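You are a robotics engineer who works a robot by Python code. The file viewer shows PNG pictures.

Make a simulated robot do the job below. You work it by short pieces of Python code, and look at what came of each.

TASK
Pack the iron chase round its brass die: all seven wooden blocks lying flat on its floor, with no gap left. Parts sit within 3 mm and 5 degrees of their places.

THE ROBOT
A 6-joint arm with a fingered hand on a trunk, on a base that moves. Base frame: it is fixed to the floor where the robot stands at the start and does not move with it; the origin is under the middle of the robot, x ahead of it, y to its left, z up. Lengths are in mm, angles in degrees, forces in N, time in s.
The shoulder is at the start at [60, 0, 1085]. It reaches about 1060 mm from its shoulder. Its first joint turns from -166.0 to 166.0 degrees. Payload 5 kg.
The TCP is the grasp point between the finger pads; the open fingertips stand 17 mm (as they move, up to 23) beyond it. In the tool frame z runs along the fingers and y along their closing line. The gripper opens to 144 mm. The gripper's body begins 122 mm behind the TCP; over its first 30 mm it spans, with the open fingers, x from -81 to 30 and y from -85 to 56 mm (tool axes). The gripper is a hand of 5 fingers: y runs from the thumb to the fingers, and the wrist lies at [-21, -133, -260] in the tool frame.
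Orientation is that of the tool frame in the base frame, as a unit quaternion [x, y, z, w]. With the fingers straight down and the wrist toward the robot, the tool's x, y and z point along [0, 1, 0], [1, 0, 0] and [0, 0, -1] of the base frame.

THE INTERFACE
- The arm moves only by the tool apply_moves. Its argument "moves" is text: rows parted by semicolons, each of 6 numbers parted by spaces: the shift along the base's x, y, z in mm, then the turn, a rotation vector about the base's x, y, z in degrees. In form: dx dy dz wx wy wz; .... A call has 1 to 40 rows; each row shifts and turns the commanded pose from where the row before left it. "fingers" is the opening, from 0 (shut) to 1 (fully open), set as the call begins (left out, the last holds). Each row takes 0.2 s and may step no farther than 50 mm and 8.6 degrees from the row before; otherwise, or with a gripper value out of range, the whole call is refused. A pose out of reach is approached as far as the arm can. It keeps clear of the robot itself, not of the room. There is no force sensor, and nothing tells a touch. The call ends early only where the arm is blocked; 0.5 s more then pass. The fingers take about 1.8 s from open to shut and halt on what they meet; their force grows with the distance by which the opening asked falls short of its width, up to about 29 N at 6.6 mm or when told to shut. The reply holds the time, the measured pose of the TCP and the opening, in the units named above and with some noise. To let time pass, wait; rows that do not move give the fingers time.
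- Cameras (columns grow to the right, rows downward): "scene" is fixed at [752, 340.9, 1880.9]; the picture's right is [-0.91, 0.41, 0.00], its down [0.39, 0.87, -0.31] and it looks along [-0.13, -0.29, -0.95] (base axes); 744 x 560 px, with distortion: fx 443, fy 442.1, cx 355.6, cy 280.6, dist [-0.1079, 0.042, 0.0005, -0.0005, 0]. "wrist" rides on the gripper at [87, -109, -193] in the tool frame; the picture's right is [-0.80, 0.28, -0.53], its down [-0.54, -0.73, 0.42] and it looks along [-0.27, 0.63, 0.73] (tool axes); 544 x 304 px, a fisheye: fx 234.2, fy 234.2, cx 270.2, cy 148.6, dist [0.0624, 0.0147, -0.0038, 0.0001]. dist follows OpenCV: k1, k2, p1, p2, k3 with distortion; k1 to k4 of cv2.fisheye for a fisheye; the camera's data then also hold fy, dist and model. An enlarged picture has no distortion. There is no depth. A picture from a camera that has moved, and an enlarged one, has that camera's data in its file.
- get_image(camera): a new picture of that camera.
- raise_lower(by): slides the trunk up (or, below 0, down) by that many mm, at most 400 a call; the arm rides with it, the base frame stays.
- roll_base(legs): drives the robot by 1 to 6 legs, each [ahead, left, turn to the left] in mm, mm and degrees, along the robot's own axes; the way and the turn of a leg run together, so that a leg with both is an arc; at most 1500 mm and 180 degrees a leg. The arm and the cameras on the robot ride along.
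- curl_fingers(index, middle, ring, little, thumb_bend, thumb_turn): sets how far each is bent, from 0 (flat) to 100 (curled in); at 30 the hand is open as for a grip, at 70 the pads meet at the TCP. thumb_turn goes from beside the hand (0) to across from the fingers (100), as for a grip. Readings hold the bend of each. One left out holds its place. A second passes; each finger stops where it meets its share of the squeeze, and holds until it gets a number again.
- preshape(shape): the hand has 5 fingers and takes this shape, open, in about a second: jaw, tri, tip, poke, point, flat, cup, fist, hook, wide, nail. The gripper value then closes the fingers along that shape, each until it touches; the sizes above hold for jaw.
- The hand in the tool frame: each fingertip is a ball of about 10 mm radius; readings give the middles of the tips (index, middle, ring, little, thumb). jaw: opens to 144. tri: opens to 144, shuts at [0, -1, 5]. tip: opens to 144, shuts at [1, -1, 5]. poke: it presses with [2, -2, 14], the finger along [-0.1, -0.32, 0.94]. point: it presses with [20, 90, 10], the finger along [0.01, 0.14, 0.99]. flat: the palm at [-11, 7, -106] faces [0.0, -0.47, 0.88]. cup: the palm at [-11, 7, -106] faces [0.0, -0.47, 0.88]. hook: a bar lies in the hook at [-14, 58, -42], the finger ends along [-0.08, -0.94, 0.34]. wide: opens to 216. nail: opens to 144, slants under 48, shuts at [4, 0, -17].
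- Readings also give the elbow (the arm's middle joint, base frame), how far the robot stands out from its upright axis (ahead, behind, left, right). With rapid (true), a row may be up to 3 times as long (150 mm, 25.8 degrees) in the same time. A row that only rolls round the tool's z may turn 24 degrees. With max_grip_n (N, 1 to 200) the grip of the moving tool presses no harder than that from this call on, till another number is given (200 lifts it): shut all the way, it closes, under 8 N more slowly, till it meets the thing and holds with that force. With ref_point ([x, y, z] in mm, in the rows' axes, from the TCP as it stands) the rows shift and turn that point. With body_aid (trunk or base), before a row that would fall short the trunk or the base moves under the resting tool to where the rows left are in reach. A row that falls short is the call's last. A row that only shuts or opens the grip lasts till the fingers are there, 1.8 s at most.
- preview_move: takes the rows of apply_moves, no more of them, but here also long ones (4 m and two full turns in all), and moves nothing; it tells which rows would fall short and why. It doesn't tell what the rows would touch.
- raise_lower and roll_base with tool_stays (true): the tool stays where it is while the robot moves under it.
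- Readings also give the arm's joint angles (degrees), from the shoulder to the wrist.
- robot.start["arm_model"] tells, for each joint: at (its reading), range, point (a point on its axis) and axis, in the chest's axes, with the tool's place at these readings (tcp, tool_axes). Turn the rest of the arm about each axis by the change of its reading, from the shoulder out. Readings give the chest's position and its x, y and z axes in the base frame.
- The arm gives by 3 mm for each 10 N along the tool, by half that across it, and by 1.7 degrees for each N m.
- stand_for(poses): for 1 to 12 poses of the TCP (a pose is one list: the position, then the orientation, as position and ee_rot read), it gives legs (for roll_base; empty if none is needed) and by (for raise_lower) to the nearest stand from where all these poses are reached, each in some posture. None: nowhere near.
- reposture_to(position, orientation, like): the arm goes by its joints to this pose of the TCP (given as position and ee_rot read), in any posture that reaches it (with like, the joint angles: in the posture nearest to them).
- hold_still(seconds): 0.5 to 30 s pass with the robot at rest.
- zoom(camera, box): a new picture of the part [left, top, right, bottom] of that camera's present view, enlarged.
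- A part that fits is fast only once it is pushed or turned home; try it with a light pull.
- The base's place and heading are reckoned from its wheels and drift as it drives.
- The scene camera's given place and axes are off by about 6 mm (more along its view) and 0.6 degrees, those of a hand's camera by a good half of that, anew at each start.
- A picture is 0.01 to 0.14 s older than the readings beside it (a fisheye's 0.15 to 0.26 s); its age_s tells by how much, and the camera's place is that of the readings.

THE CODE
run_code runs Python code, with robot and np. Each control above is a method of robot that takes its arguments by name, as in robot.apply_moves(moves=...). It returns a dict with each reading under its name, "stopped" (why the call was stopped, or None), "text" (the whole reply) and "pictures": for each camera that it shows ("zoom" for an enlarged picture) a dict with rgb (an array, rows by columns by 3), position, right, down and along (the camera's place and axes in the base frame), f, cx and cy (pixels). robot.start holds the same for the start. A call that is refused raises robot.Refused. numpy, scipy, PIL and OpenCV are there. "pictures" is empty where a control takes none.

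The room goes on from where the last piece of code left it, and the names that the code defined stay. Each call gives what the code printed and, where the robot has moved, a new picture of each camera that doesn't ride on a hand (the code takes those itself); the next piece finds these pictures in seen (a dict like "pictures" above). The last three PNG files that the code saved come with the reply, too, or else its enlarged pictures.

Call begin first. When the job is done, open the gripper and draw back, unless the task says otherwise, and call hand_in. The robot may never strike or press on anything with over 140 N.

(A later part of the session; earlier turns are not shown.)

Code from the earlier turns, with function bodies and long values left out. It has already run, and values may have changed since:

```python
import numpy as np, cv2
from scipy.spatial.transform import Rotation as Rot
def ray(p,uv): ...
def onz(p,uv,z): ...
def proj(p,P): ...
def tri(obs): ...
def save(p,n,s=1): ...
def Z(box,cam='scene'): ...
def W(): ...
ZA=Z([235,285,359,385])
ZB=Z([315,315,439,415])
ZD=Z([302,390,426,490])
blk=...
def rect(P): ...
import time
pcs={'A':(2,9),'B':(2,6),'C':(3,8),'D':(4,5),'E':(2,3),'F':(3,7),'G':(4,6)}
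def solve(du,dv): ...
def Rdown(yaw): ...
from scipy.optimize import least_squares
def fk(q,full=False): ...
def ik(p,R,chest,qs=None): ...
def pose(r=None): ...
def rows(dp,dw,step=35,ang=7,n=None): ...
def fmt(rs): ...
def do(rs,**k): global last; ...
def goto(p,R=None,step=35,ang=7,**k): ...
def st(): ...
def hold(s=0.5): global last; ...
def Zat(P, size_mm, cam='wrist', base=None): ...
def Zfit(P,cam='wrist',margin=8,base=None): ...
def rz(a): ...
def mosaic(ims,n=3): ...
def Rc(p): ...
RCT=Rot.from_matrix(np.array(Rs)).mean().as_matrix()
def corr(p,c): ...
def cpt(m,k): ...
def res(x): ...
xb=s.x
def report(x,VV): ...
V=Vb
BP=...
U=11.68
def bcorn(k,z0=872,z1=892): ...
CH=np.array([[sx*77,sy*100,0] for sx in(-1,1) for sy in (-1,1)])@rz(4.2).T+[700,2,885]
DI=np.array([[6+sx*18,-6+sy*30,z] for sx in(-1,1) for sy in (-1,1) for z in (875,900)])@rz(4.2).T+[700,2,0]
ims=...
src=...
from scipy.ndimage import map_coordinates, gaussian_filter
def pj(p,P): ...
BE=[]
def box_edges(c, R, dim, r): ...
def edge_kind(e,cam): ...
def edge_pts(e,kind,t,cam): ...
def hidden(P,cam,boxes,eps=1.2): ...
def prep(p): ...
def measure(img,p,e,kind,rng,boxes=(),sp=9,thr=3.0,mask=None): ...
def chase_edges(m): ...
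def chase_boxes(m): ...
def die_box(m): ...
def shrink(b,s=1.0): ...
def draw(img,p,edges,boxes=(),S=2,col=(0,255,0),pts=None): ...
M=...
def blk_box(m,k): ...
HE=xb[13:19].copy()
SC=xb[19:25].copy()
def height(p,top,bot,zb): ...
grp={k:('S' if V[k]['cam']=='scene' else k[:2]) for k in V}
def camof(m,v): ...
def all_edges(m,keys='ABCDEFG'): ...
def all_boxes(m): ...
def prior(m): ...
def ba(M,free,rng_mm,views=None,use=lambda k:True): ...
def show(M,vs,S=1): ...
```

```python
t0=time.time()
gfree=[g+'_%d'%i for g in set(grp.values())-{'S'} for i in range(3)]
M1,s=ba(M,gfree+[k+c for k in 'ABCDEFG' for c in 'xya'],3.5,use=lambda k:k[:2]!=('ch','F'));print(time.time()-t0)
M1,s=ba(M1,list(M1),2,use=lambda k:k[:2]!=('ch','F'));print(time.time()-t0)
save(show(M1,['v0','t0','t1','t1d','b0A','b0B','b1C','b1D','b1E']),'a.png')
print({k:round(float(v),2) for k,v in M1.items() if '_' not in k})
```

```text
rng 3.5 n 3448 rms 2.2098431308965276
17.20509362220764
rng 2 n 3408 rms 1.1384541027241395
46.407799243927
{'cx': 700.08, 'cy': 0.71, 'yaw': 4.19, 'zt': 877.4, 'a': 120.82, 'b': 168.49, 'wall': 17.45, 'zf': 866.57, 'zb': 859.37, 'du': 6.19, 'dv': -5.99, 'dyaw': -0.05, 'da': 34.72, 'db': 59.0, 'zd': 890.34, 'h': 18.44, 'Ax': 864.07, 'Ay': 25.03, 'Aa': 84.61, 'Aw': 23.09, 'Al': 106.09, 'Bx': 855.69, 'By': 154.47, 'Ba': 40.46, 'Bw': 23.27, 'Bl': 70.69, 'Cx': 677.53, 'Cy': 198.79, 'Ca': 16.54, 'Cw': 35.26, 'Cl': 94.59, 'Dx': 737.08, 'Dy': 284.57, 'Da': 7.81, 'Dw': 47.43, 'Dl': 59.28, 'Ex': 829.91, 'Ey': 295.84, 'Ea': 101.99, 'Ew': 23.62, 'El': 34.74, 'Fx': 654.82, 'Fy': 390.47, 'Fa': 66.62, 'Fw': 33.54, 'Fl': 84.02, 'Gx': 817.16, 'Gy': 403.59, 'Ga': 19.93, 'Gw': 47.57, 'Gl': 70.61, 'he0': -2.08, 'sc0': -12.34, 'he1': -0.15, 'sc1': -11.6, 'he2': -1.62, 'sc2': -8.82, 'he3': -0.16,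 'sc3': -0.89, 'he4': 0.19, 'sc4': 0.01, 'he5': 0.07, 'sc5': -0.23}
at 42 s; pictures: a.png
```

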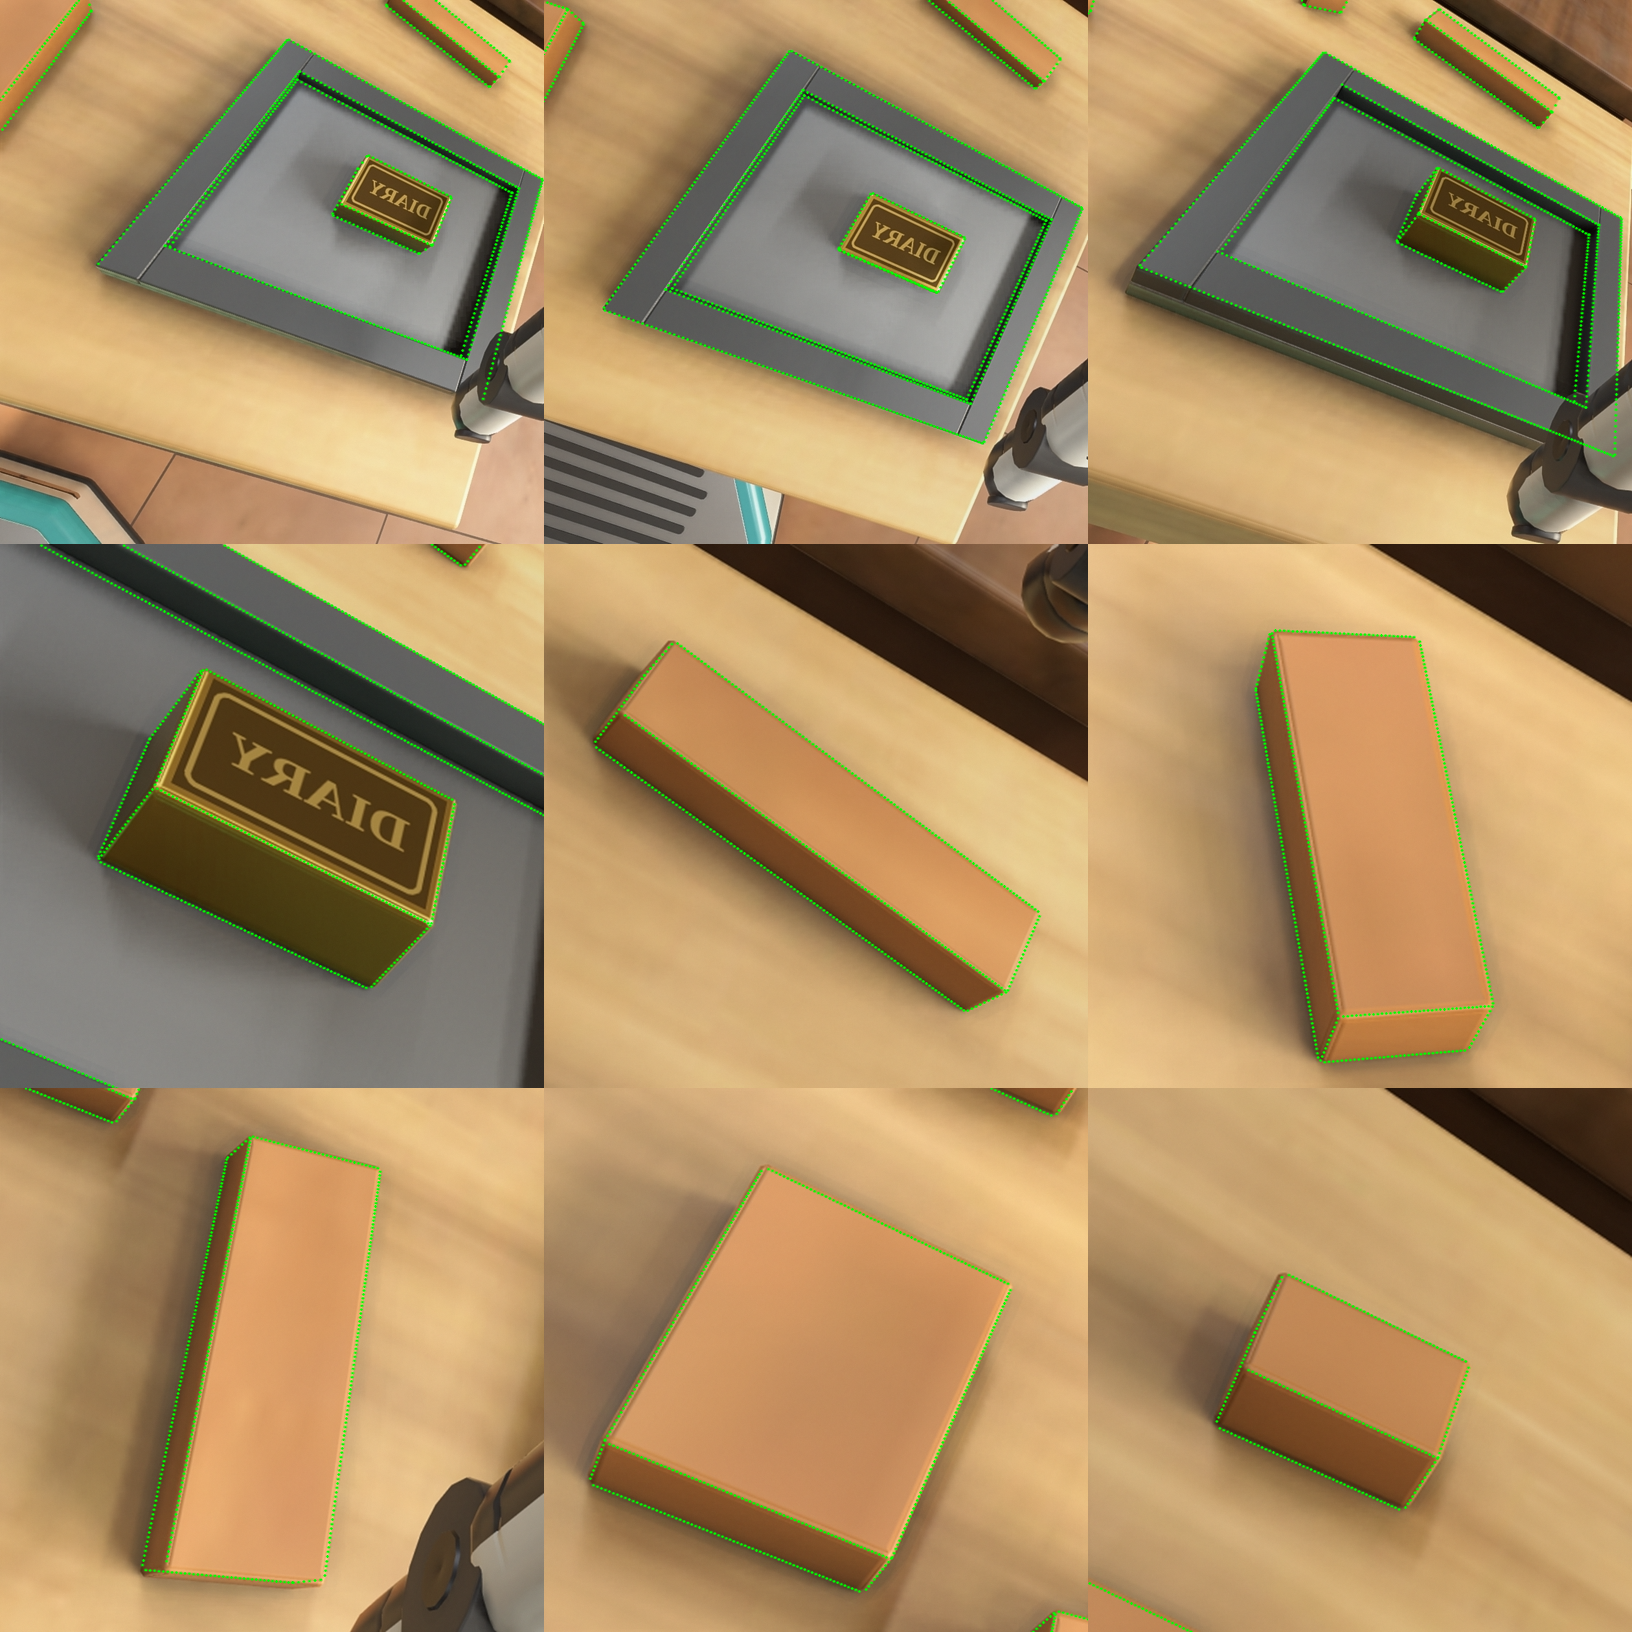

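```python
t0=time.time()
M1['Fw']=35.2;M1['Fl']=83
M1,s=ba(M1,list(M1),1.3);print(time.time()-t0)
M1,s=ba(M1,list(M1),0.8);print(time.time()-t0)
print({k:round(float(v),2) for k,v in M1.items() if '_' not in k})
for g in sorted(set(grp.values())-{'S'}): print(g,np.array([M1[g+'_%d'%i] for i in range(6)]))
save(mosaic([draw(V[v]['rgb'],camof(M1,v),all_edges(M1).values(),all_boxes(M1),S=1) for v in ['ZC','ZA','ZB','ZD']],2),'a.png')
save(show(M1,['v1','v2','v3','v4','v4d','c0d']),'b.png')
```

```text
rng 1.3 n 4009 rms 0.7845848324258485
33.40038990974426
rng 0.8 n 4009 rms 0.6068677697306182
71.68459939956665
{'cx': 700.43, 'cy': 1.06, 'yaw': 4.17, 'zt': 877.37, 'a': 120.68, 'b': 168.18, 'wall': 17.25, 'zf': 867.24, 'zb': 859.43, 'du': 5.91, 'dv': -5.79, 'dyaw': -0.04, 'da': 34.83, 'db': 59.01, 'zd': 890.48, 'h': 18.17, 'Ax': 863.69, 'Ay': 25.33, 'Aa': 84.63, 'Aw': 23.08, 'Al': 105.65, 'Bx': 855.2, 'By': 154.4, 'Ba': 40.55, 'Bw': 23.2, 'Bl': 70.54, 'Cx': 678.6, 'Cy': 198.85, 'Ca': 16.65, 'Cw': 35.34, 'Cl': 94.19, 'Dx': 737.58, 'Dy': 284.02, 'Da': 7.88, 'Dw': 47.17, 'Dl': 58.86, 'Ex': 830.27, 'Ey': 295.29, 'Ea': 102.3, 'Ew': 23.8, 'El': 34.52, 'Fx': 655.66, 'Fy': 389.24, 'Fa': 66.65, 'Fw': 33.28, 'Fl': 83.59, 'Gx': 816.99, 'Gy': 402.26, 'Ga': 19.91, 'Gw': 47.1, 'Gl': 70.27, 'he0': -2.85, 'sc0': -15.51, 'he1': 0.18, 'sc1': -4.31, 'he2': -0.58, 'sc2': -4.99, 'he3': -0.11, 'sc3': -0.52, 'he4': 0.23, 'sc4': 0.15, 'he5': 0.08, 'sc5': -0.25}
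b0 [ 0.02 -0.61  1.04 -0.06  0.14  0.01]
b1 [ 0.61  1.41 -2.45  0.36  0.12  0.13]
c0 [ 0.66 -0.38 -0.71  0.04 -0.18  0.14]
t0 [0.02 0.15 0.5  0.03 0.04 0.04]
t1 [-0.93 -0.04  0.35 -0.01  0.06 -0.07]
v0 [-0.58  0.95  0.56 -0.06  0.19 -0.06]
v1 [ 0.66 -0.48 -0.93 -0.11  0.06 -0.13]
v2 [ 0.08 -0.44  0.93 -0.17 -0.22 -0.08]
v3 [-0.41 -0.15  0.27  0.03 -0.02  0.04]
v4 [-0.59 -0.37  0.35 -0.07 -0.15  0.  ]
at 42 s; pictures: a.png, b.png
```

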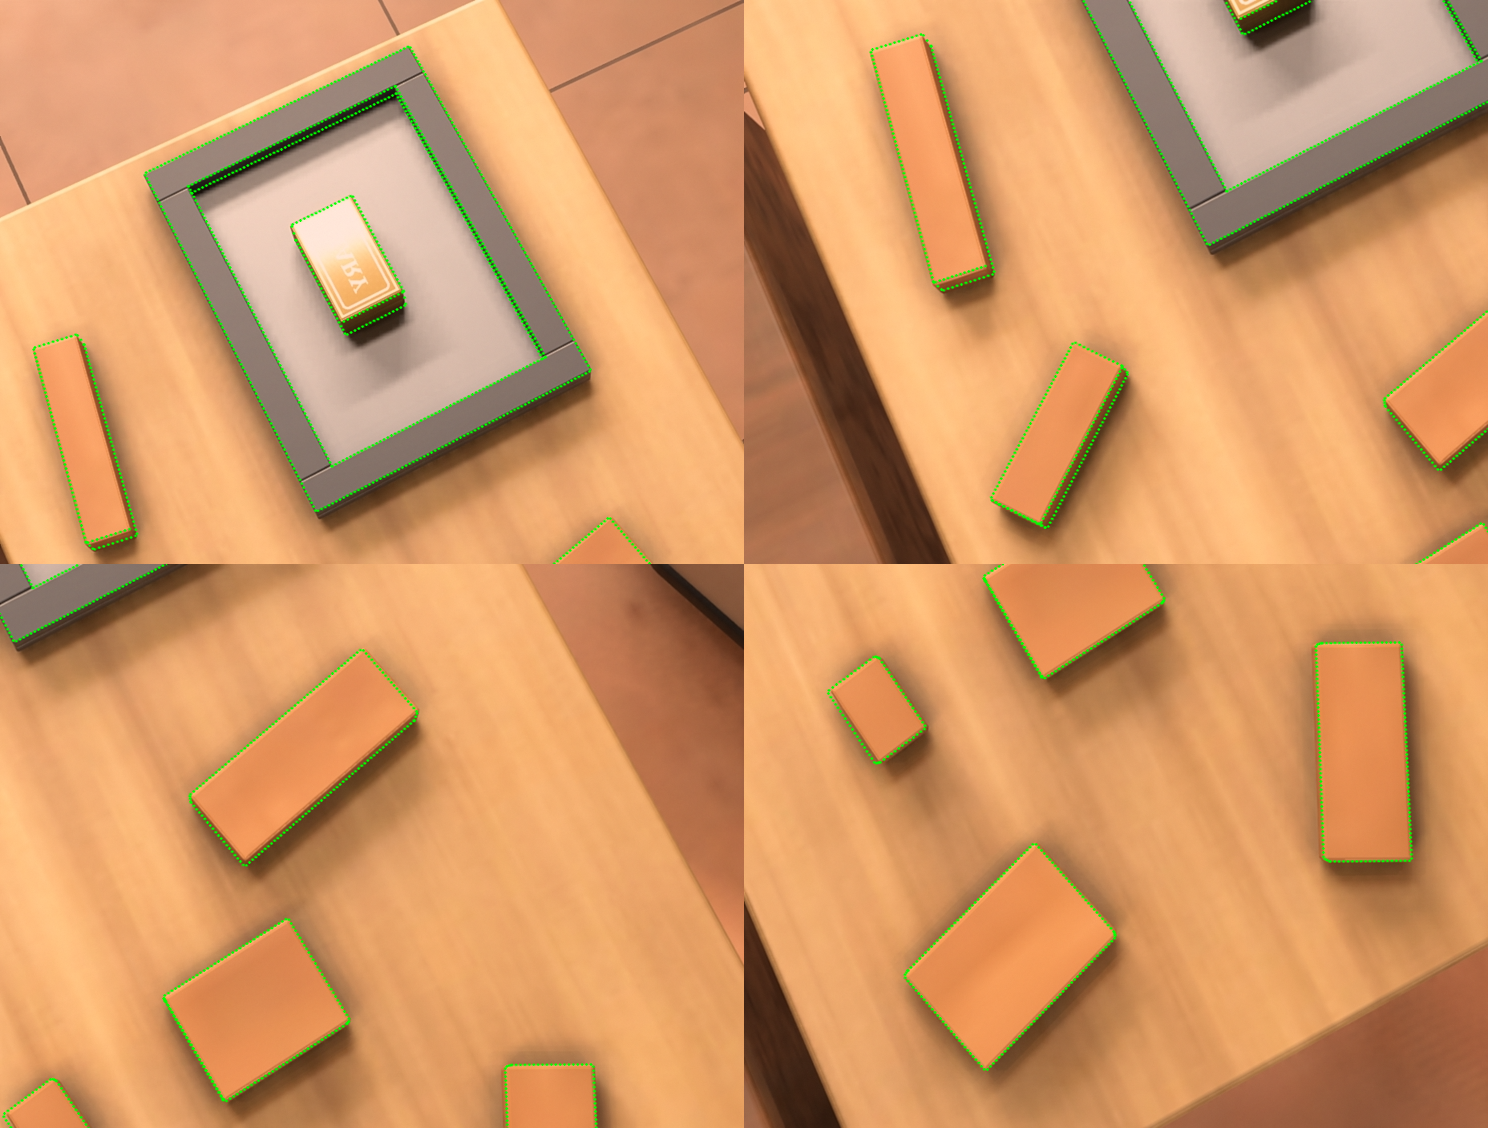

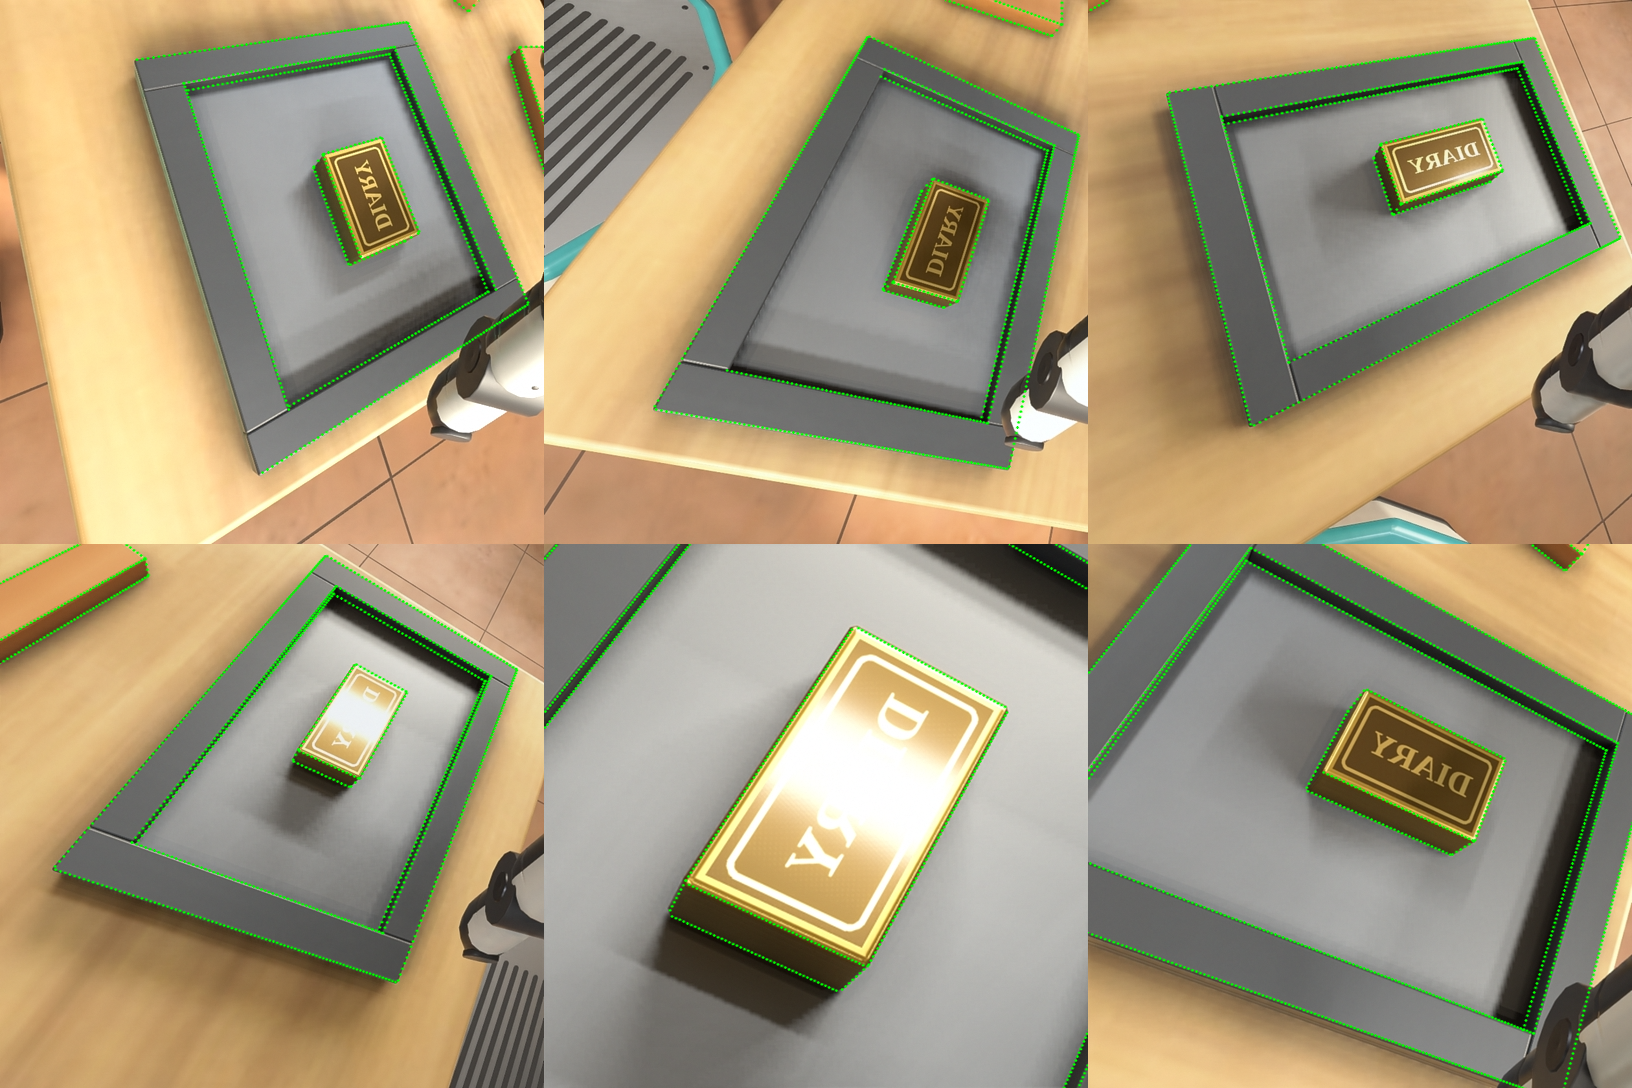

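```python
M=dict(M1)
for k in pcs: M[k+'w'],M[k+'l']=np.array(pcs[k])*11.8-.35
M['h']=18.1
goto([720,150,1000],Rdown(0))
ims=[]
def fing(f,n=9,**k): return do([np.zeros(6)]*n,fingers=float(f),**k)
for sh in ('tip','tri','nail'):
    last=robot.preshape(shape=sh)
    for f in (0.8,0.65,0.5,0.35,0.25,0.16):
        fing(f,4);print(sh,f,last['width'],last['fingertips'],last['bend'])
        if f in(0.5,0.25):
            p_,R_=pose();z=Zfit(p_+np.array([[sx*45,sy*65,sz] for sx in(-1,1) for sy in(-1,1) for sz in(-20,15)])@R_.T,margin=0)
            im=z['rgb'].copy();zz=corr(z,np.array([M['he%d'%i] for i in range(6)]))
            for t in last['fingertips']:
                P=p_+R_@t;u=pj(zz,P);cv2.circle(im,(int(u[0]),int(u[1])),int(10*z['f']/((P-zz['position'])@zz['along'])),(0,255,0),1)
            ims.append(im)
save(mosaic(ims[0::2]+ims[1::2]),'a.png')
```

```text
tip 0.8 111.6 [[-0.7, 67.2, 5.0], [-12.8, -5.0, -66.6], [-34.8, -10.4, -78.1], [-52.5, -12.5, -87.7], [1.0, -69.6, 4.5]] [38.0, 93.0, 95.0, 96.0, 39.0, 98.0]
tip 0.65 92.9 [[-0.1, 57.2, 6.2], [-12.8, -5.0, -66.6], [-35.8, -10.3, -77.9], [-52.5, -12.5, -87.7], [0.0, -59.0, 4.3]] [44.0, 93.0, 95.0, 96.0, 45.0, 99.0]
tip 0.5 71.2 [[0.1, 45.3, 6.0], [-12.8, -5.0, -66.6], [-35.1, -9.9, -78.3], [-51.5, -12.7, -86.7], [-0.5, -47.6, 3.4]] [49.0, 93.0, 95.0, 96.0, 51.0, 100.0]
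tip 0.35 47.6 [[0.2, 34.6, 5.3], [-12.9, -6.3, -66.9], [-35.1, -9.9, -78.3], [-51.5, -12.7, -86.7], [-0.1, -35.7, 3.4]] [55.0, 93.0, 95.0, 96.0, 57.0, 100.0]
tip 0.25 37.4 [[0.1, 28.6, 4.8], [-11.8, -5.3, -67.1], [-35.1, -9.9, -78.3], [-50.9, -11.9, -87.2], [0.2, -29.9, 4.0]] [60.0, 93.0, 95.0, 96.0, 59.0, 100.0]
tip 0.16 23.4 [[0.4, 21.3, 6.3], [-11.8, -5.3, -67.1], [-34.9, -9.8, -78.9], [-50.9, -11.9, -87.2], [0.4, -22.8, 3.8]] [63.0, 93.0, 95.0, 96.0, 63.0, 100.0]
tri 0.8 114.7 [[11.8, 67.0, 5.9], [-12.6, 66.7, 6.5], [-34.9, -9.7, -78.5], [-52.1, -12.0, -86.7], [0.6, -69.0, 3.6]] [38.0, 38.0, 95.0, 96.0, 38.0, 98.0]
tri 0.65 94.8 [[12.7, 56.2, 6.0], [-11.9, 57.2, 6.1], [-34.9, -9.7, -78.5], [-51.1, -12.0, -86.5], [0.1, -58.1, 3.7]] [44.0, 44.0, 95.0, 96.0, 44.0, 99.0]
tri 0.5 71.2 [[12.3, 46.6, 6.0], [-11.9, 46.1, 5.1], [-35.2, -9.7, -79.0], [-52.1, -12.3, -87.9], [0.1, -47.2, 3.3]] [50.0, 50.0, 95.0, 96.0, 50.0, 100.0]
tri 0.35 50.1 [[11.4, 34.9, 5.8], [-12.5, 35.1, 6.3], [-35.2, -9.7, -79.0], [-52.1, -12.3, -87.9], [-0.3, -35.9, 3.8]] [56.0, 56.0, 95.0, 96.0, 56.0, 100.0]
tri 0.25 36.4 [[11.8, 27.9, 4.5], [-11.9, 27.6, 4.6], [-35.2, -9.7, -79.0], [-52.1, -12.3, -87.9], [-0.5, -29.4, 3.9]] [60.0, 60.0, 95.0, 96.0, 60.0, 100.0]
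tri 0.16 22.5 [[11.6, 21.4, 6.3], [-11.6, 22.2, 4.5], [-35.2, -9.7, -79.0], [-51.1, -11.5, -87.8], [0.7, -22.8, 3.6]] [63.0, 64.0, 95.0, 96.0, 64.0, 100.0]
nail 0.8 113.0 [[0.2, 67.1, 6.6], [-12.7, -5.0, -66.6], [-34.3, -10.2, -78.0], [-52.3, -12.5, -86.7], [-0.5, -69.2, 4.0]] [38.0, 93.0, 95.0, 96.0, 39.0, 98.0]
nail 0.65 91.5 [[-0.2, 55.0, 6.3], [-12.7, -5.0, -66.6], [-34.3, -10.2, -78.0], [-50.6, -11.9, -88.3], [0.2, -57.8, 4.8]] [44.0, 93.0, 95.0, 96.0, 45.0, 99.0]
nail 0.5 72.1 [[0.0, 46.1, 6.0], [-12.7, -5.0, -66.6], [-34.5, -9.4, -79.2], [-51.7, -12.1, -88.3], [-0.5, -46.8, 4.6]] [50.0, 93.0, 95.0, 96.0, 51.0, 100.0]
nail 0.35 50.3 [[2.3, 34.9, -13.8], [-12.7, -5.0, -66.6], [-34.5, -9.4, -79.2], [-51.7, -12.1, -88.3], [1.1, -37.4, -16.1]] [64.0, 93.0, 95.0, 96.0, 47.0, 100.0]
nail 0.25 35.7 [[2.7, 28.7, -16.0], [-12.3, -5.0, -67.3], [-34.5, -9.4, -79.2], [-50.4, -12.6, -88.5], [1.5, -29.6, -17.0]] [70.0, 93.0, 95.0, 96.0, 48.0, 100.0]
nail 0.16 22.7 [[3.5, 21.7, -16.1], [-12.3, -5.0, -67.3], [-34.3, -9.9, -78.2], [-52.2, -12.3, -88.9], [2.4, -23.4, -17.6]] [72.0, 93.0, 95.0, 96.0, 49.0, 100.0]
at 76 s; pictures: scene, a.png
```

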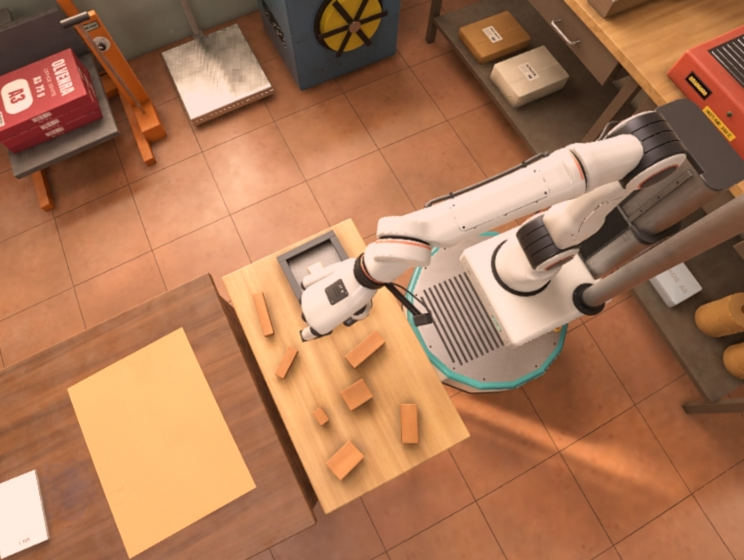

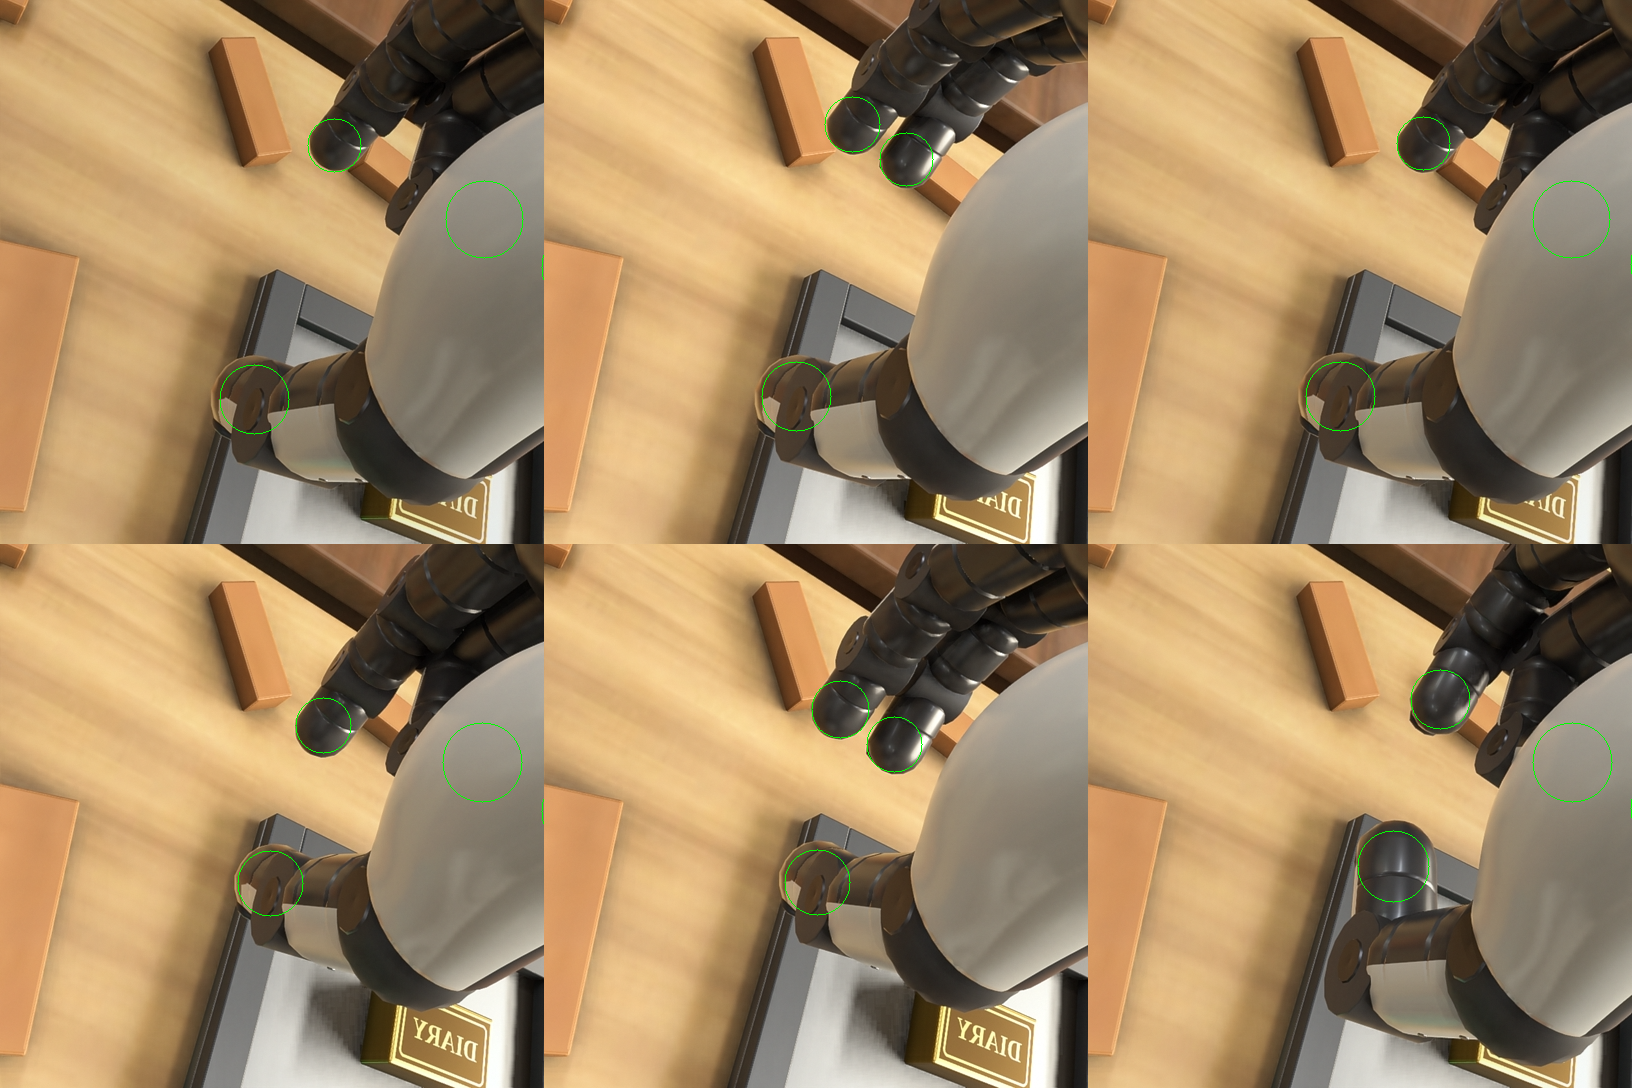

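```python
HE=np.array([M['he%d'%i] for i in range(6)]);SC=np.array([M['sc%d'%i] for i in range(6)])
TCT=np.array([87,-109,-193.])
src2=r'''
def tool_of(p):
    # tool pose from a (corrected) wrist camera
    R=Rc(p)@Rot.from_rotvec(np.radians(HE[3:])).as_matrix().T
    Rt=R@RCT.T
    return p['position']-R@HE[:3]-Rt@TCT,Rt
def yawof(R): return np.degrees(np.arctan2(R[1,1],R[0,1]))
RCH=rz(M['yaw']);OCH=np.array([M['cx'],M['cy'],M['zf']])
def toch(P): return (np.array(P)-OCH)@RCH
def fromch(q): return OCH+RCH@np.array(q,float)
def hand_mask(p,tips,two=False):
    # p corrected camera
    t,R=tool_of(p);H,Wd=p['rgb'].shape[:2];m=np.zeros((H,Wd),np.uint8)
    tips=np.array(tips);th=tips[4];ch=[]
    ch.append([(th,13.5),(th+[0,-3,-28],17),(np.array([-3,.5*th[1]-28,-62]),19),(np.array([-12,.25*th[1]-38,-100]),27),(np.array([-20,-40,-140]),30)])
    for i in((0,1) if two else (0,)):
        f=tips[i];ch.append([(f,11.5),(f+[1,10,-25],15),(np.array([f[0]+5,.6*f[1]+35,-50]),15),(np.array([f[0]+8,45,-100]),16)])
    ch.append([(np.array([-20,25,-42.]),17),(np.array([-40,20,-52.]),20),(np.array([-30,0,-80.]),30)])
    for c in ch:
        for (a,ra),(b,rb) in zip(c[:-1],c[1:]):
            for s in np.linspace(0,1,7):
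                P=t+R@(a+(b-a)*s);r=ra+(rb-ra)*s;d=P-p['position'];L=np.linalg.norm(d);d/=L
                e1=np.cross(d,[0.3,0.2,1]);e1/=np.linalg.norm(e1);e2=np.cross(d,e1);an=np.linspace(0,6.283,20)[:,None]
                uv=pj(p,P+r*(np.cos(an)*e1+np.sin(an)*e2))
                if np.abs(uv).max()<20000: cv2.fillConvexPoly(m,uv.astype(np.int32),1)
    return m.astype(bool)
placed={}
def pbox(k,q): # q: x,y,yaw in chase frame
    return (fromch([q[0],q[1],M['h']/2]),rz(M['yaw']+q[2]),(M[k+'l'],M[k+'w'],M['h']))
def static(skip=()):
    E=list(chase_edges(M).values())+box_edges(*die_box(M),0.9);B=chase_boxes(M)+[shrink(die_box(M))]
    for k,q in placed.items():
        if k in skip: continue
        E+=box_edges(*pbox(k,q),0.9);B.append(shrink(pbox(k,q)))
    return E,B
def efit(views,x0,model,priorf,rngs=(3,1.8,1,0.7),sp=10,wi=.5):
    # views: pictures; model(x) -> list of (camera, edges, boxes) per view
    x=np.array(x0,float)
    for rm in rngs:
        data=[]
        for vi,(v,(p,E,B)) in enumerate(zip(views,model(x))):
            img=prep(v)
            for i,e in enumerate(E):
                kind=edge_kind(e,p['position'])
                if kind is None: continue
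                rng=max(2.0,rm*p['f']/max(50,(e[0]-p['position'])@p['along']))
                r_=measure(img,p,e,kind,rng,B,sp=sp,mask=v.get('mask'))
                if r_ is not None: data.append((vi,i,kind,*r_,(1 if kind=='s' else wi)/np.sqrt(max(1,len(r_[0])/6))))
        sc=max(1.0,rm*2)
        def f(x):
            mm=model(x);out=[wt*((pj(mm[vi][0],edge_pts(mm[vi][1][i],kind,t,mm[vi][0]['position']))-uv)@nr)/.6 for vi,i,kind,t,uv,nr,wt in data]
            out=np.concatenate(out) if out else np.zeros(0)
            return np.r_[np.sign(out)*sc*np.sqrt(np.log1p((out/sc)**2)),priorf(x)]
        s=least_squares(lambda d:f(x+d),np.zeros(len(x)),max_nfev=8,diff_step=None);x=x+s.x
    sd=np.sqrt(np.abs(np.diag(np.linalg.pinv(s.jac.T@s.jac))))
    return x,sd,np.sqrt(np.mean(s.fun**2)),len(s.fun)
def shot(P,margin=3):
    v=Zfit(P,margin=margin);v['tips']=last['fingertips'];v['mask']=hand_mask(corr(v,HE),v['tips'],last['shape']=='tri');return v
def locate(vs,c0=None,extra=(),skip=(),rngs=(3,1.8,1,0.7)):
    E,B=static(skip);B=B+list(extra)
    return efit(vs,np.zeros(6) if c0 is None else c0,lambda x:[(corr(v,HE+x),E,B) for v in vs],lambda x:x/[1.5,1.5,1.5,.12,.12,.12],rngs)
def overlay(v,c,E,B,S=2,E2=()):
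    p=corr(v,HE+c) if v['cam']=='wrist' else corr(v,SC+c)
    im=draw(v['rgb'],p,E,B,S=S)
    if len(E2): im=draw(im,dict(p,f=p['f']*S,cx=(p['cx']+.5)*S-.5,cy=(p['cy']+.5)*S-.5),E2,B,S=1,col=(0,80,255))
    if 'mask' in v:
        cs,_=cv2.findContours(cv2.resize(v['mask'].astype(np.uint8),None,fx=S,fy=S,interpolation=cv2.INTER_NEAREST),cv2.RETR_LIST,cv2.CHAIN_APPROX_SIMPLE);cv2.drawContours(im,cs,-1,(255,0,0),1)
    return im
'''
exec(src2)
CH=np.array([fromch([sx*78,sy*102,10]) for sx in(-1,1) for sy in (-1,1)])
last=robot.preshape(shape='tip');fing(0.25,8)
goto(fromch([6,35,70]),Rdown(4.2));hold();st()
v=shot(CH);t0=time.time();c,sd,rms,n=locate([v]);print(c,sd,rms,n,time.time()-t0)
save(overlay(v,c,*static()),'a.png')
def where(c0=None):
    v=shot(CH);c,sd,rms,n=locate([v],c0);t,R=tool_of(corr(v,HE+c));t2,R2=tool_of(corr(v,HE))
    return t,R,t2,c,rms
cum=np.zeros(3)
t,R,t2,c,rms=where(c);ta,t2a,ra=t,t2,pose()[0];print(t,t2,ra)
for d in [(0,0,0),(.5,0,0),(.5,0,0),(-.5,0,0),(-.5,0,0),(0,.5,0),(0,.5,0),(0,-.5,0),(0,-.5,0),(0,0,-1),(0,0,-1),(0,0,-5),(0,0,-10),(0,0,17)]:
    do([np.r_[d,0,0,0]]);hold();cum+=d
    t,R,t2,c,rms=where(c);print(cum,'seen',t-ta,'cam',t2-t2a,'read',pose()[0]-ra,'yaw %.2f'%yawof(R),R[:2,2]*57.3,round(rms,2))
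```

```text
pos [704.8  34.3 938.2] yaw 4.05 z [-0.0028, -0.0001, -1.0] w 33.1 q [21.5, -4.3, 0.0, 114.4, 12.9, 44.8, -52.2]
[ 1.21  1.17  1.91  0.09 -0.01  0.  ] [0.55 0.44 0.26 0.08 0.1  0.06] 0.5246221387975716 168 0.5081777572631836
[703.44  32.87 937.11] [702.32  34.69 938.3 ] [704.8  34.3 938.2]
[0. 0. 0.] seen [0.07 0.1  0.1 ] cam [ 0.1   0.01 -0.01] read [0.  0.1 0. ] yaw 4.15 [-0.21  0.15] 0.56
[0.5 0.  0. ] seen [ 0.73  0.24 -0.57] cam [ 1.79 -0.37 -0.48] read [ 0.   1.2 -0.4] yaw 4.14 [-0.19  0.12] 0.54
[1. 0. 0.] seen [ 1.37  0.32 -0.15] cam [ 2.44 -0.36 -0.67] read [ 0.2 -0.4 -1.6] yaw 4.15 [-0.19  0.1 ] 0.62
[0.5 0.  0. ] seen [ 0.5  -0.2  -0.69] cam [ 0.11 -0.26 -0.31] read [-0.8 -0.7 -0.9] yaw 4.17 [-0.2   0.16] 0.57
[0. 0. 0.] seen [ 0.8  -1.03 -1.51] cam [ 1.2  -2.25 -1.17] read [-0.4 -0.9 -1.4] yaw 4.12 [-0.16  0.05] 0.56
[0.  0.5 0. ] seen [-0.32 -0.92 -1.43] cam [ 1.12 -1.81 -2.44] read [-1.4 -1.1 -1.7] yaw 4.13 [-0.13  0.06] 0.54
[0. 1. 0.] seen [ 0.03 -0.32 -1.45] cam [ 0.8  -0.66 -0.89] read [-1.7  0.3 -1.7] yaw 4.15 [-0.21  0.09] 0.57
[0.  0.5 0. ] seen [ 0.   -0.28 -1.45] cam [ 0.81 -0.57 -0.88] read [-1.7  0.3 -1.7] yaw 4.14 [-0.2   0.08] 0.56
[0. 0. 0.] seen [ 0.21 -1.22 -0.96] cam [ 0.67 -1.31 -1.28] read [-0.9 -0.4 -0.7] yaw 4.15 [-0.23  0.15] 0.56
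[ 0.  0. -1.] seen [ 0.1  -1.58 -2.48] cam [ 1.07 -2.2  -2.8 ] read [-1.1 -0.7 -1.2] yaw 4.11 [-0.22  0.12] 0.57
[ 0.  0. -2.] seen [ 0.83 -2.42 -3.73] cam [ 2.4  -3.47 -4.3 ] read [-1.2 -1.  -4.8] yaw 4.18 [-0.19  0.19] 0.54
[ 0.  0. -7.] seen [ 0.34 -1.68 -8.8 ] cam [ 2.54 -2.09 -9.6 ] read [-0.6 -1.  -9.3] yaw 4.14 [-0.16  0.06] 0.54
[  0.   0. -17.] seen [ -0.28  -0.54 -18.38] cam [ -0.11  -1.32 -18.62] read [  0.    0.7 -18.7] yaw 4.11 [-0.11  0.26] 0.48
[0. 0. 0.] seen [-0.81 -0.75 -2.01] cam [-0.68 -2.14 -2.19] read [-1.6 -0.5 -2.6] yaw 4.18 [-0.17  0.15] 0.53
at 96 s; pictures: scene, a.png
```

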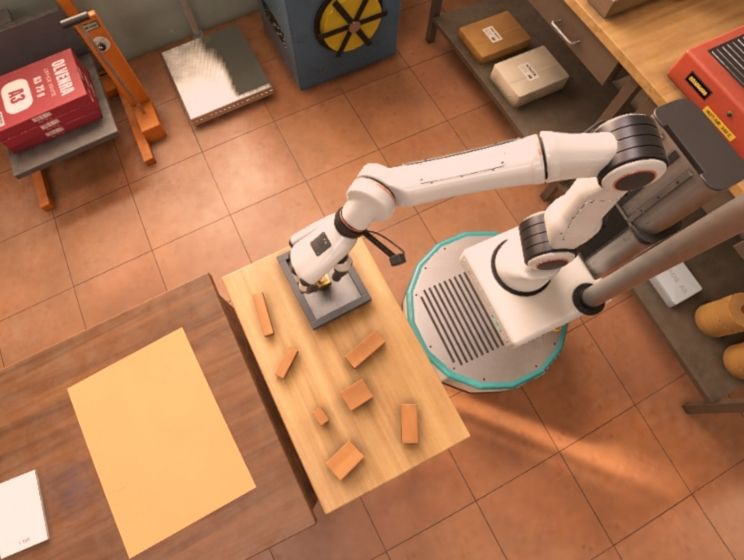

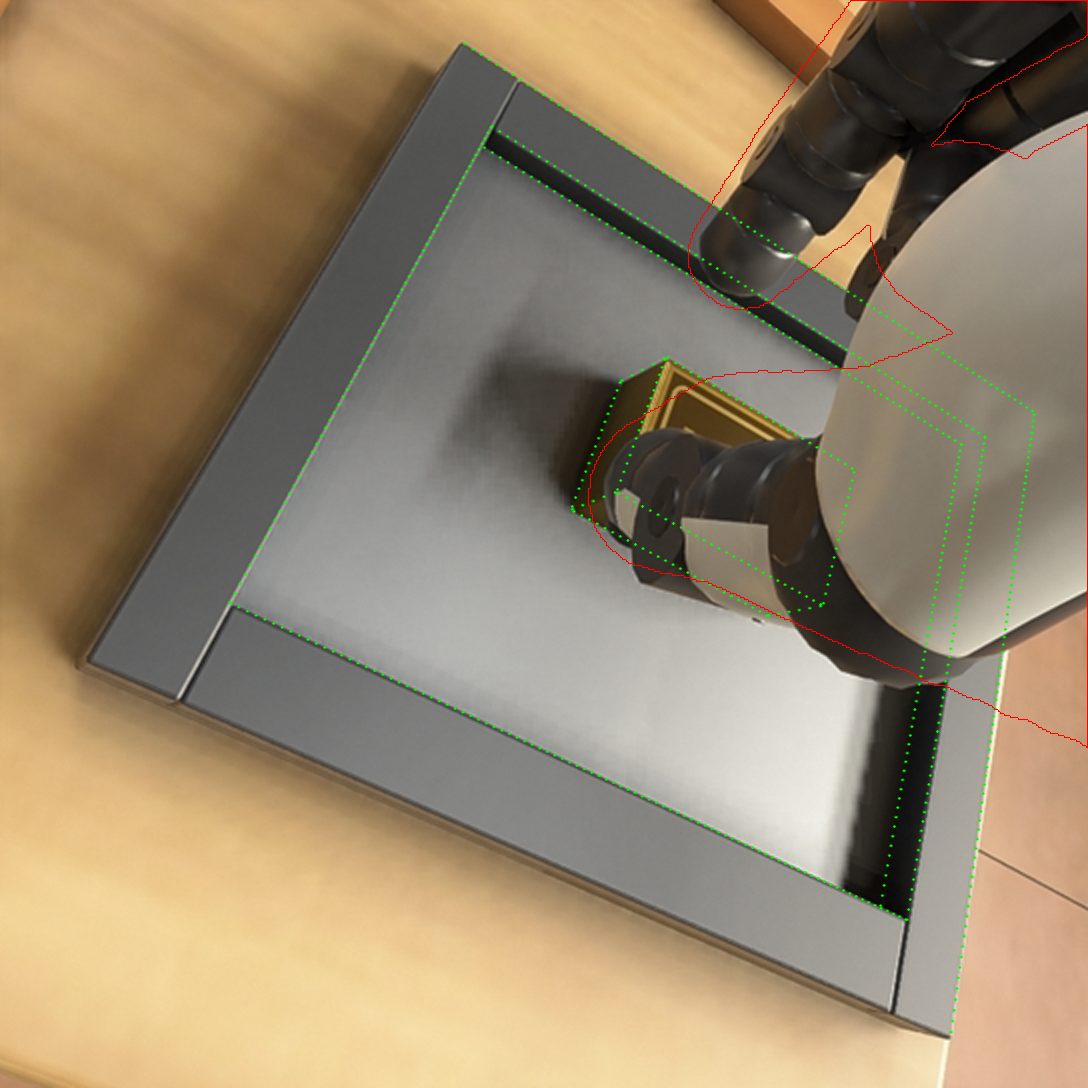

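```python
def now():
    w=corr(W(),HE);return tool_of(w)
def move(dp,R=None,Rcur=None,step=35,ang=7,settle=0.5,**k):
    dw=np.zeros(3)
    if R is not None:
        if Rcur is None: Rcur=now()[1]
        dw=Rot.from_matrix(R@Rcur.T).as_rotvec(degrees=True)
    do(rows(np.array(dp,float),dw,step,ang),**k)
    if settle: hold(settle)
def mto(p,R=None,**k):
    t,Rn=now();move(np.array(p)-t,R,Rn,**k)
mto(fromch([0,56,45]),Rdown(4.17))
t,R,t2,c,rms=where();print(toch(t),rms)
move(fromch([0,56,21])-t,step=10)
t,R,t2,c,rms=where();print(toch(t),rms)
z0=toch(t)[2]
for i in range(1,12):
    move([0,0,-1]);t,R,t2,c,rms=where()
    print(round(z0-i,2),toch(t),'cam',toch(t2)[2].round(2),'read',toch(pose()[0])[2].round(2),R[:2,2]*57.3,last['fingertips'][0],last['fingertips'][4],round(rms,2))
    if toch(t)[2]-(z0-i)>1.8 or z0-i<12: break
v=shot(CH);save(v,'a.png',2)
move([0,0,25],step=10)
```

```text
[-0.76 56.04 42.96] 0.5400115467012327
[ 2.95 54.57 22.21] 0.39520566147593045
21.21 [ 2.95 54.6  22.27] cam 23.15 read 24.46 [0.27 0.01] [-0.3, 26.6, 6.3] [0.5, -29.1, 4.1] 0.4
20.21 [ 3.5  54.73 20.71] cam 21.79 read 21.36 [0.25 0.03] [-0.3, 26.6, 6.3] [0.5, -29.1, 4.1] 0.42
19.21 [ 2.68 54.5  18.99] cam 18.23 read 19.96 [0.23 0.  ] [-0.3, 26.6, 6.3] [0.5, -29.1, 4.1] 0.41
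18.21 [ 3.48 53.78 19.06] cam 19.23 read 20.06 [0.16 0.05] [-0.3, 26.6, 6.3] [0.5, -29.1, 4.1] 0.43
17.21 [ 3.09 54.35 17.67] cam 17.78 read 17.96 [0.25 0.05] [-0.3, 26.6, 6.3] [0.5, -29.1, 4.1] 0.39
16.21 [ 3.15 54.8  17.58] cam 17.73 read 17.86 [0.22 0.08] [0.0, 29.1, 6.1] [0.0, -30.1, 3.9] 0.38
15.21 [ 2.75 54.71 17.42] cam 17.43 read 17.86 [0.41 0.01] [0.0, 28.1, 5.1] [-0.1, -28.3, 4.3] 0.39
at 107 s; pictures: scene, a.png
```

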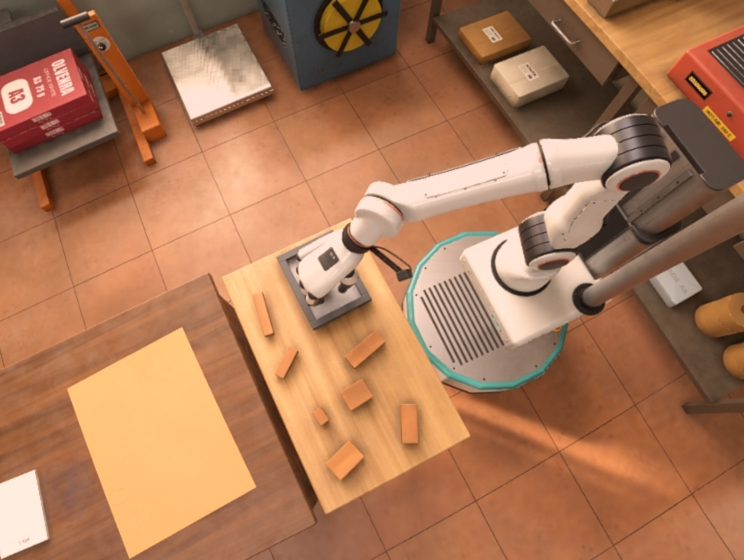

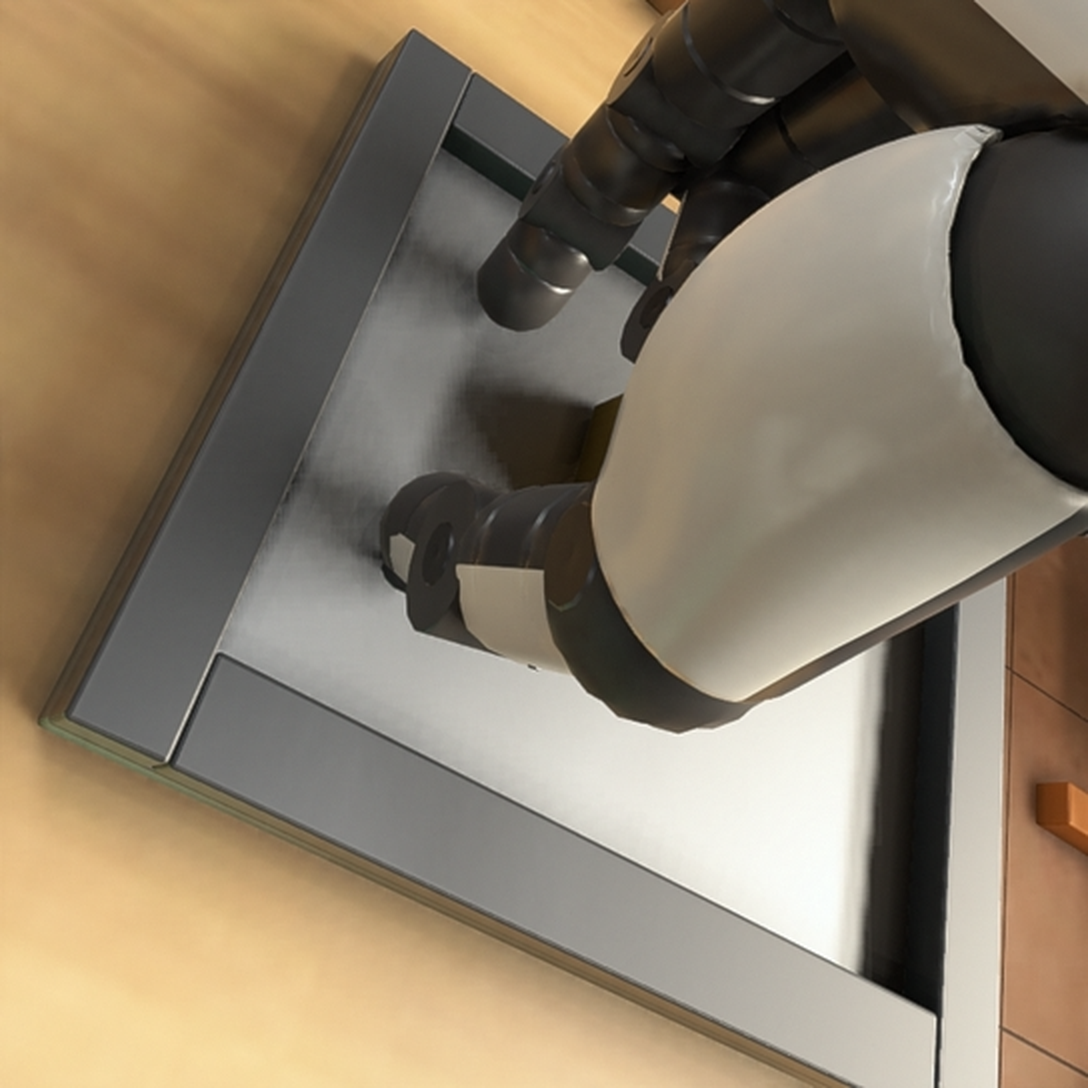

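```python
src3=r'''
def dims(k): return (M[k+'l'],M[k+'w'],M['h'])
def corners(b):
    c,R,d=b;return np.array([c+R@(np.array([sx,sy,sz])*d/2) for sx in(-1,1) for sy in(-1,1) for sz in(-1,1)])
def best(fn,starts):
    rs=[fn(s) for s in starts];return min(rs,key=lambda r:r[2])
TB={k:np.array([M[k+'x'],M[k+'y'],M['zb']+M['h']/2,M[k+'a']]) for k in pcs}
def see_block(k,x0=None):
    x0=TB[k] if x0 is None else x0
    bx=lambda x:(x[:3],rz(x[3]),np.array(dims(k)))
    v=shot(corners(bx(x0)),margin=8);p=corr(v,HE)
    mod=lambda x:[(p,box_edges(*bx(x),0.9),[])]
    pr=lambda x:np.array([(x[2]-M['zb']-M['h']/2)/1.2])
    x,sd,rms,n=best(lambda s:efit([v],x0+s,mod,pr,rngs=(4,2.5,1.5,1,.6)),[np.zeros(4)]+[np.r_[a,b,0,0] for a,b in((2.5,0),(-2.5,0),(0,2.5),(0,-2.5))])
    t,R=tool_of(p)
    v['ov']=overlay(v,np.zeros(6),mod(x)[0][1],[],S=1)
    print('block',k,x,'sd',sd,'rms %.2f'%rms,'| in tool',(x[:3]-t)@R,'dyaw %.2f'%((x[3]-yawof(R)+45)%90-45))
    return x,t,R,v
'''
exec(src3)
mto(fromch([0,56,110]))
mto([760,200,975],Rdown(50))
fing((35+22)/144,5)
mto(TB['E'][:3]+[0,0,55],Rdown(TB['E'][3]));st()
x,t,R,v=see_block('E');save(v['ov'],'a.png',2)
```

```text
pos [832.4 295.9 924. ] yaw 102.40 z [0.0, 0.0, -1.0] w 54.0 q [-1.2, 45.2, 0.0, 47.9, -2.0, 115.3, -139.1]
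block E [827.92 297.14 869.62 102.25] sd [0.05 0.11 0.22 0.1 ] rms 0.34 | in tool [ 3.48  3.05 54.23] dyaw -0.09
at 115 s; pictures: scene, a.png
```

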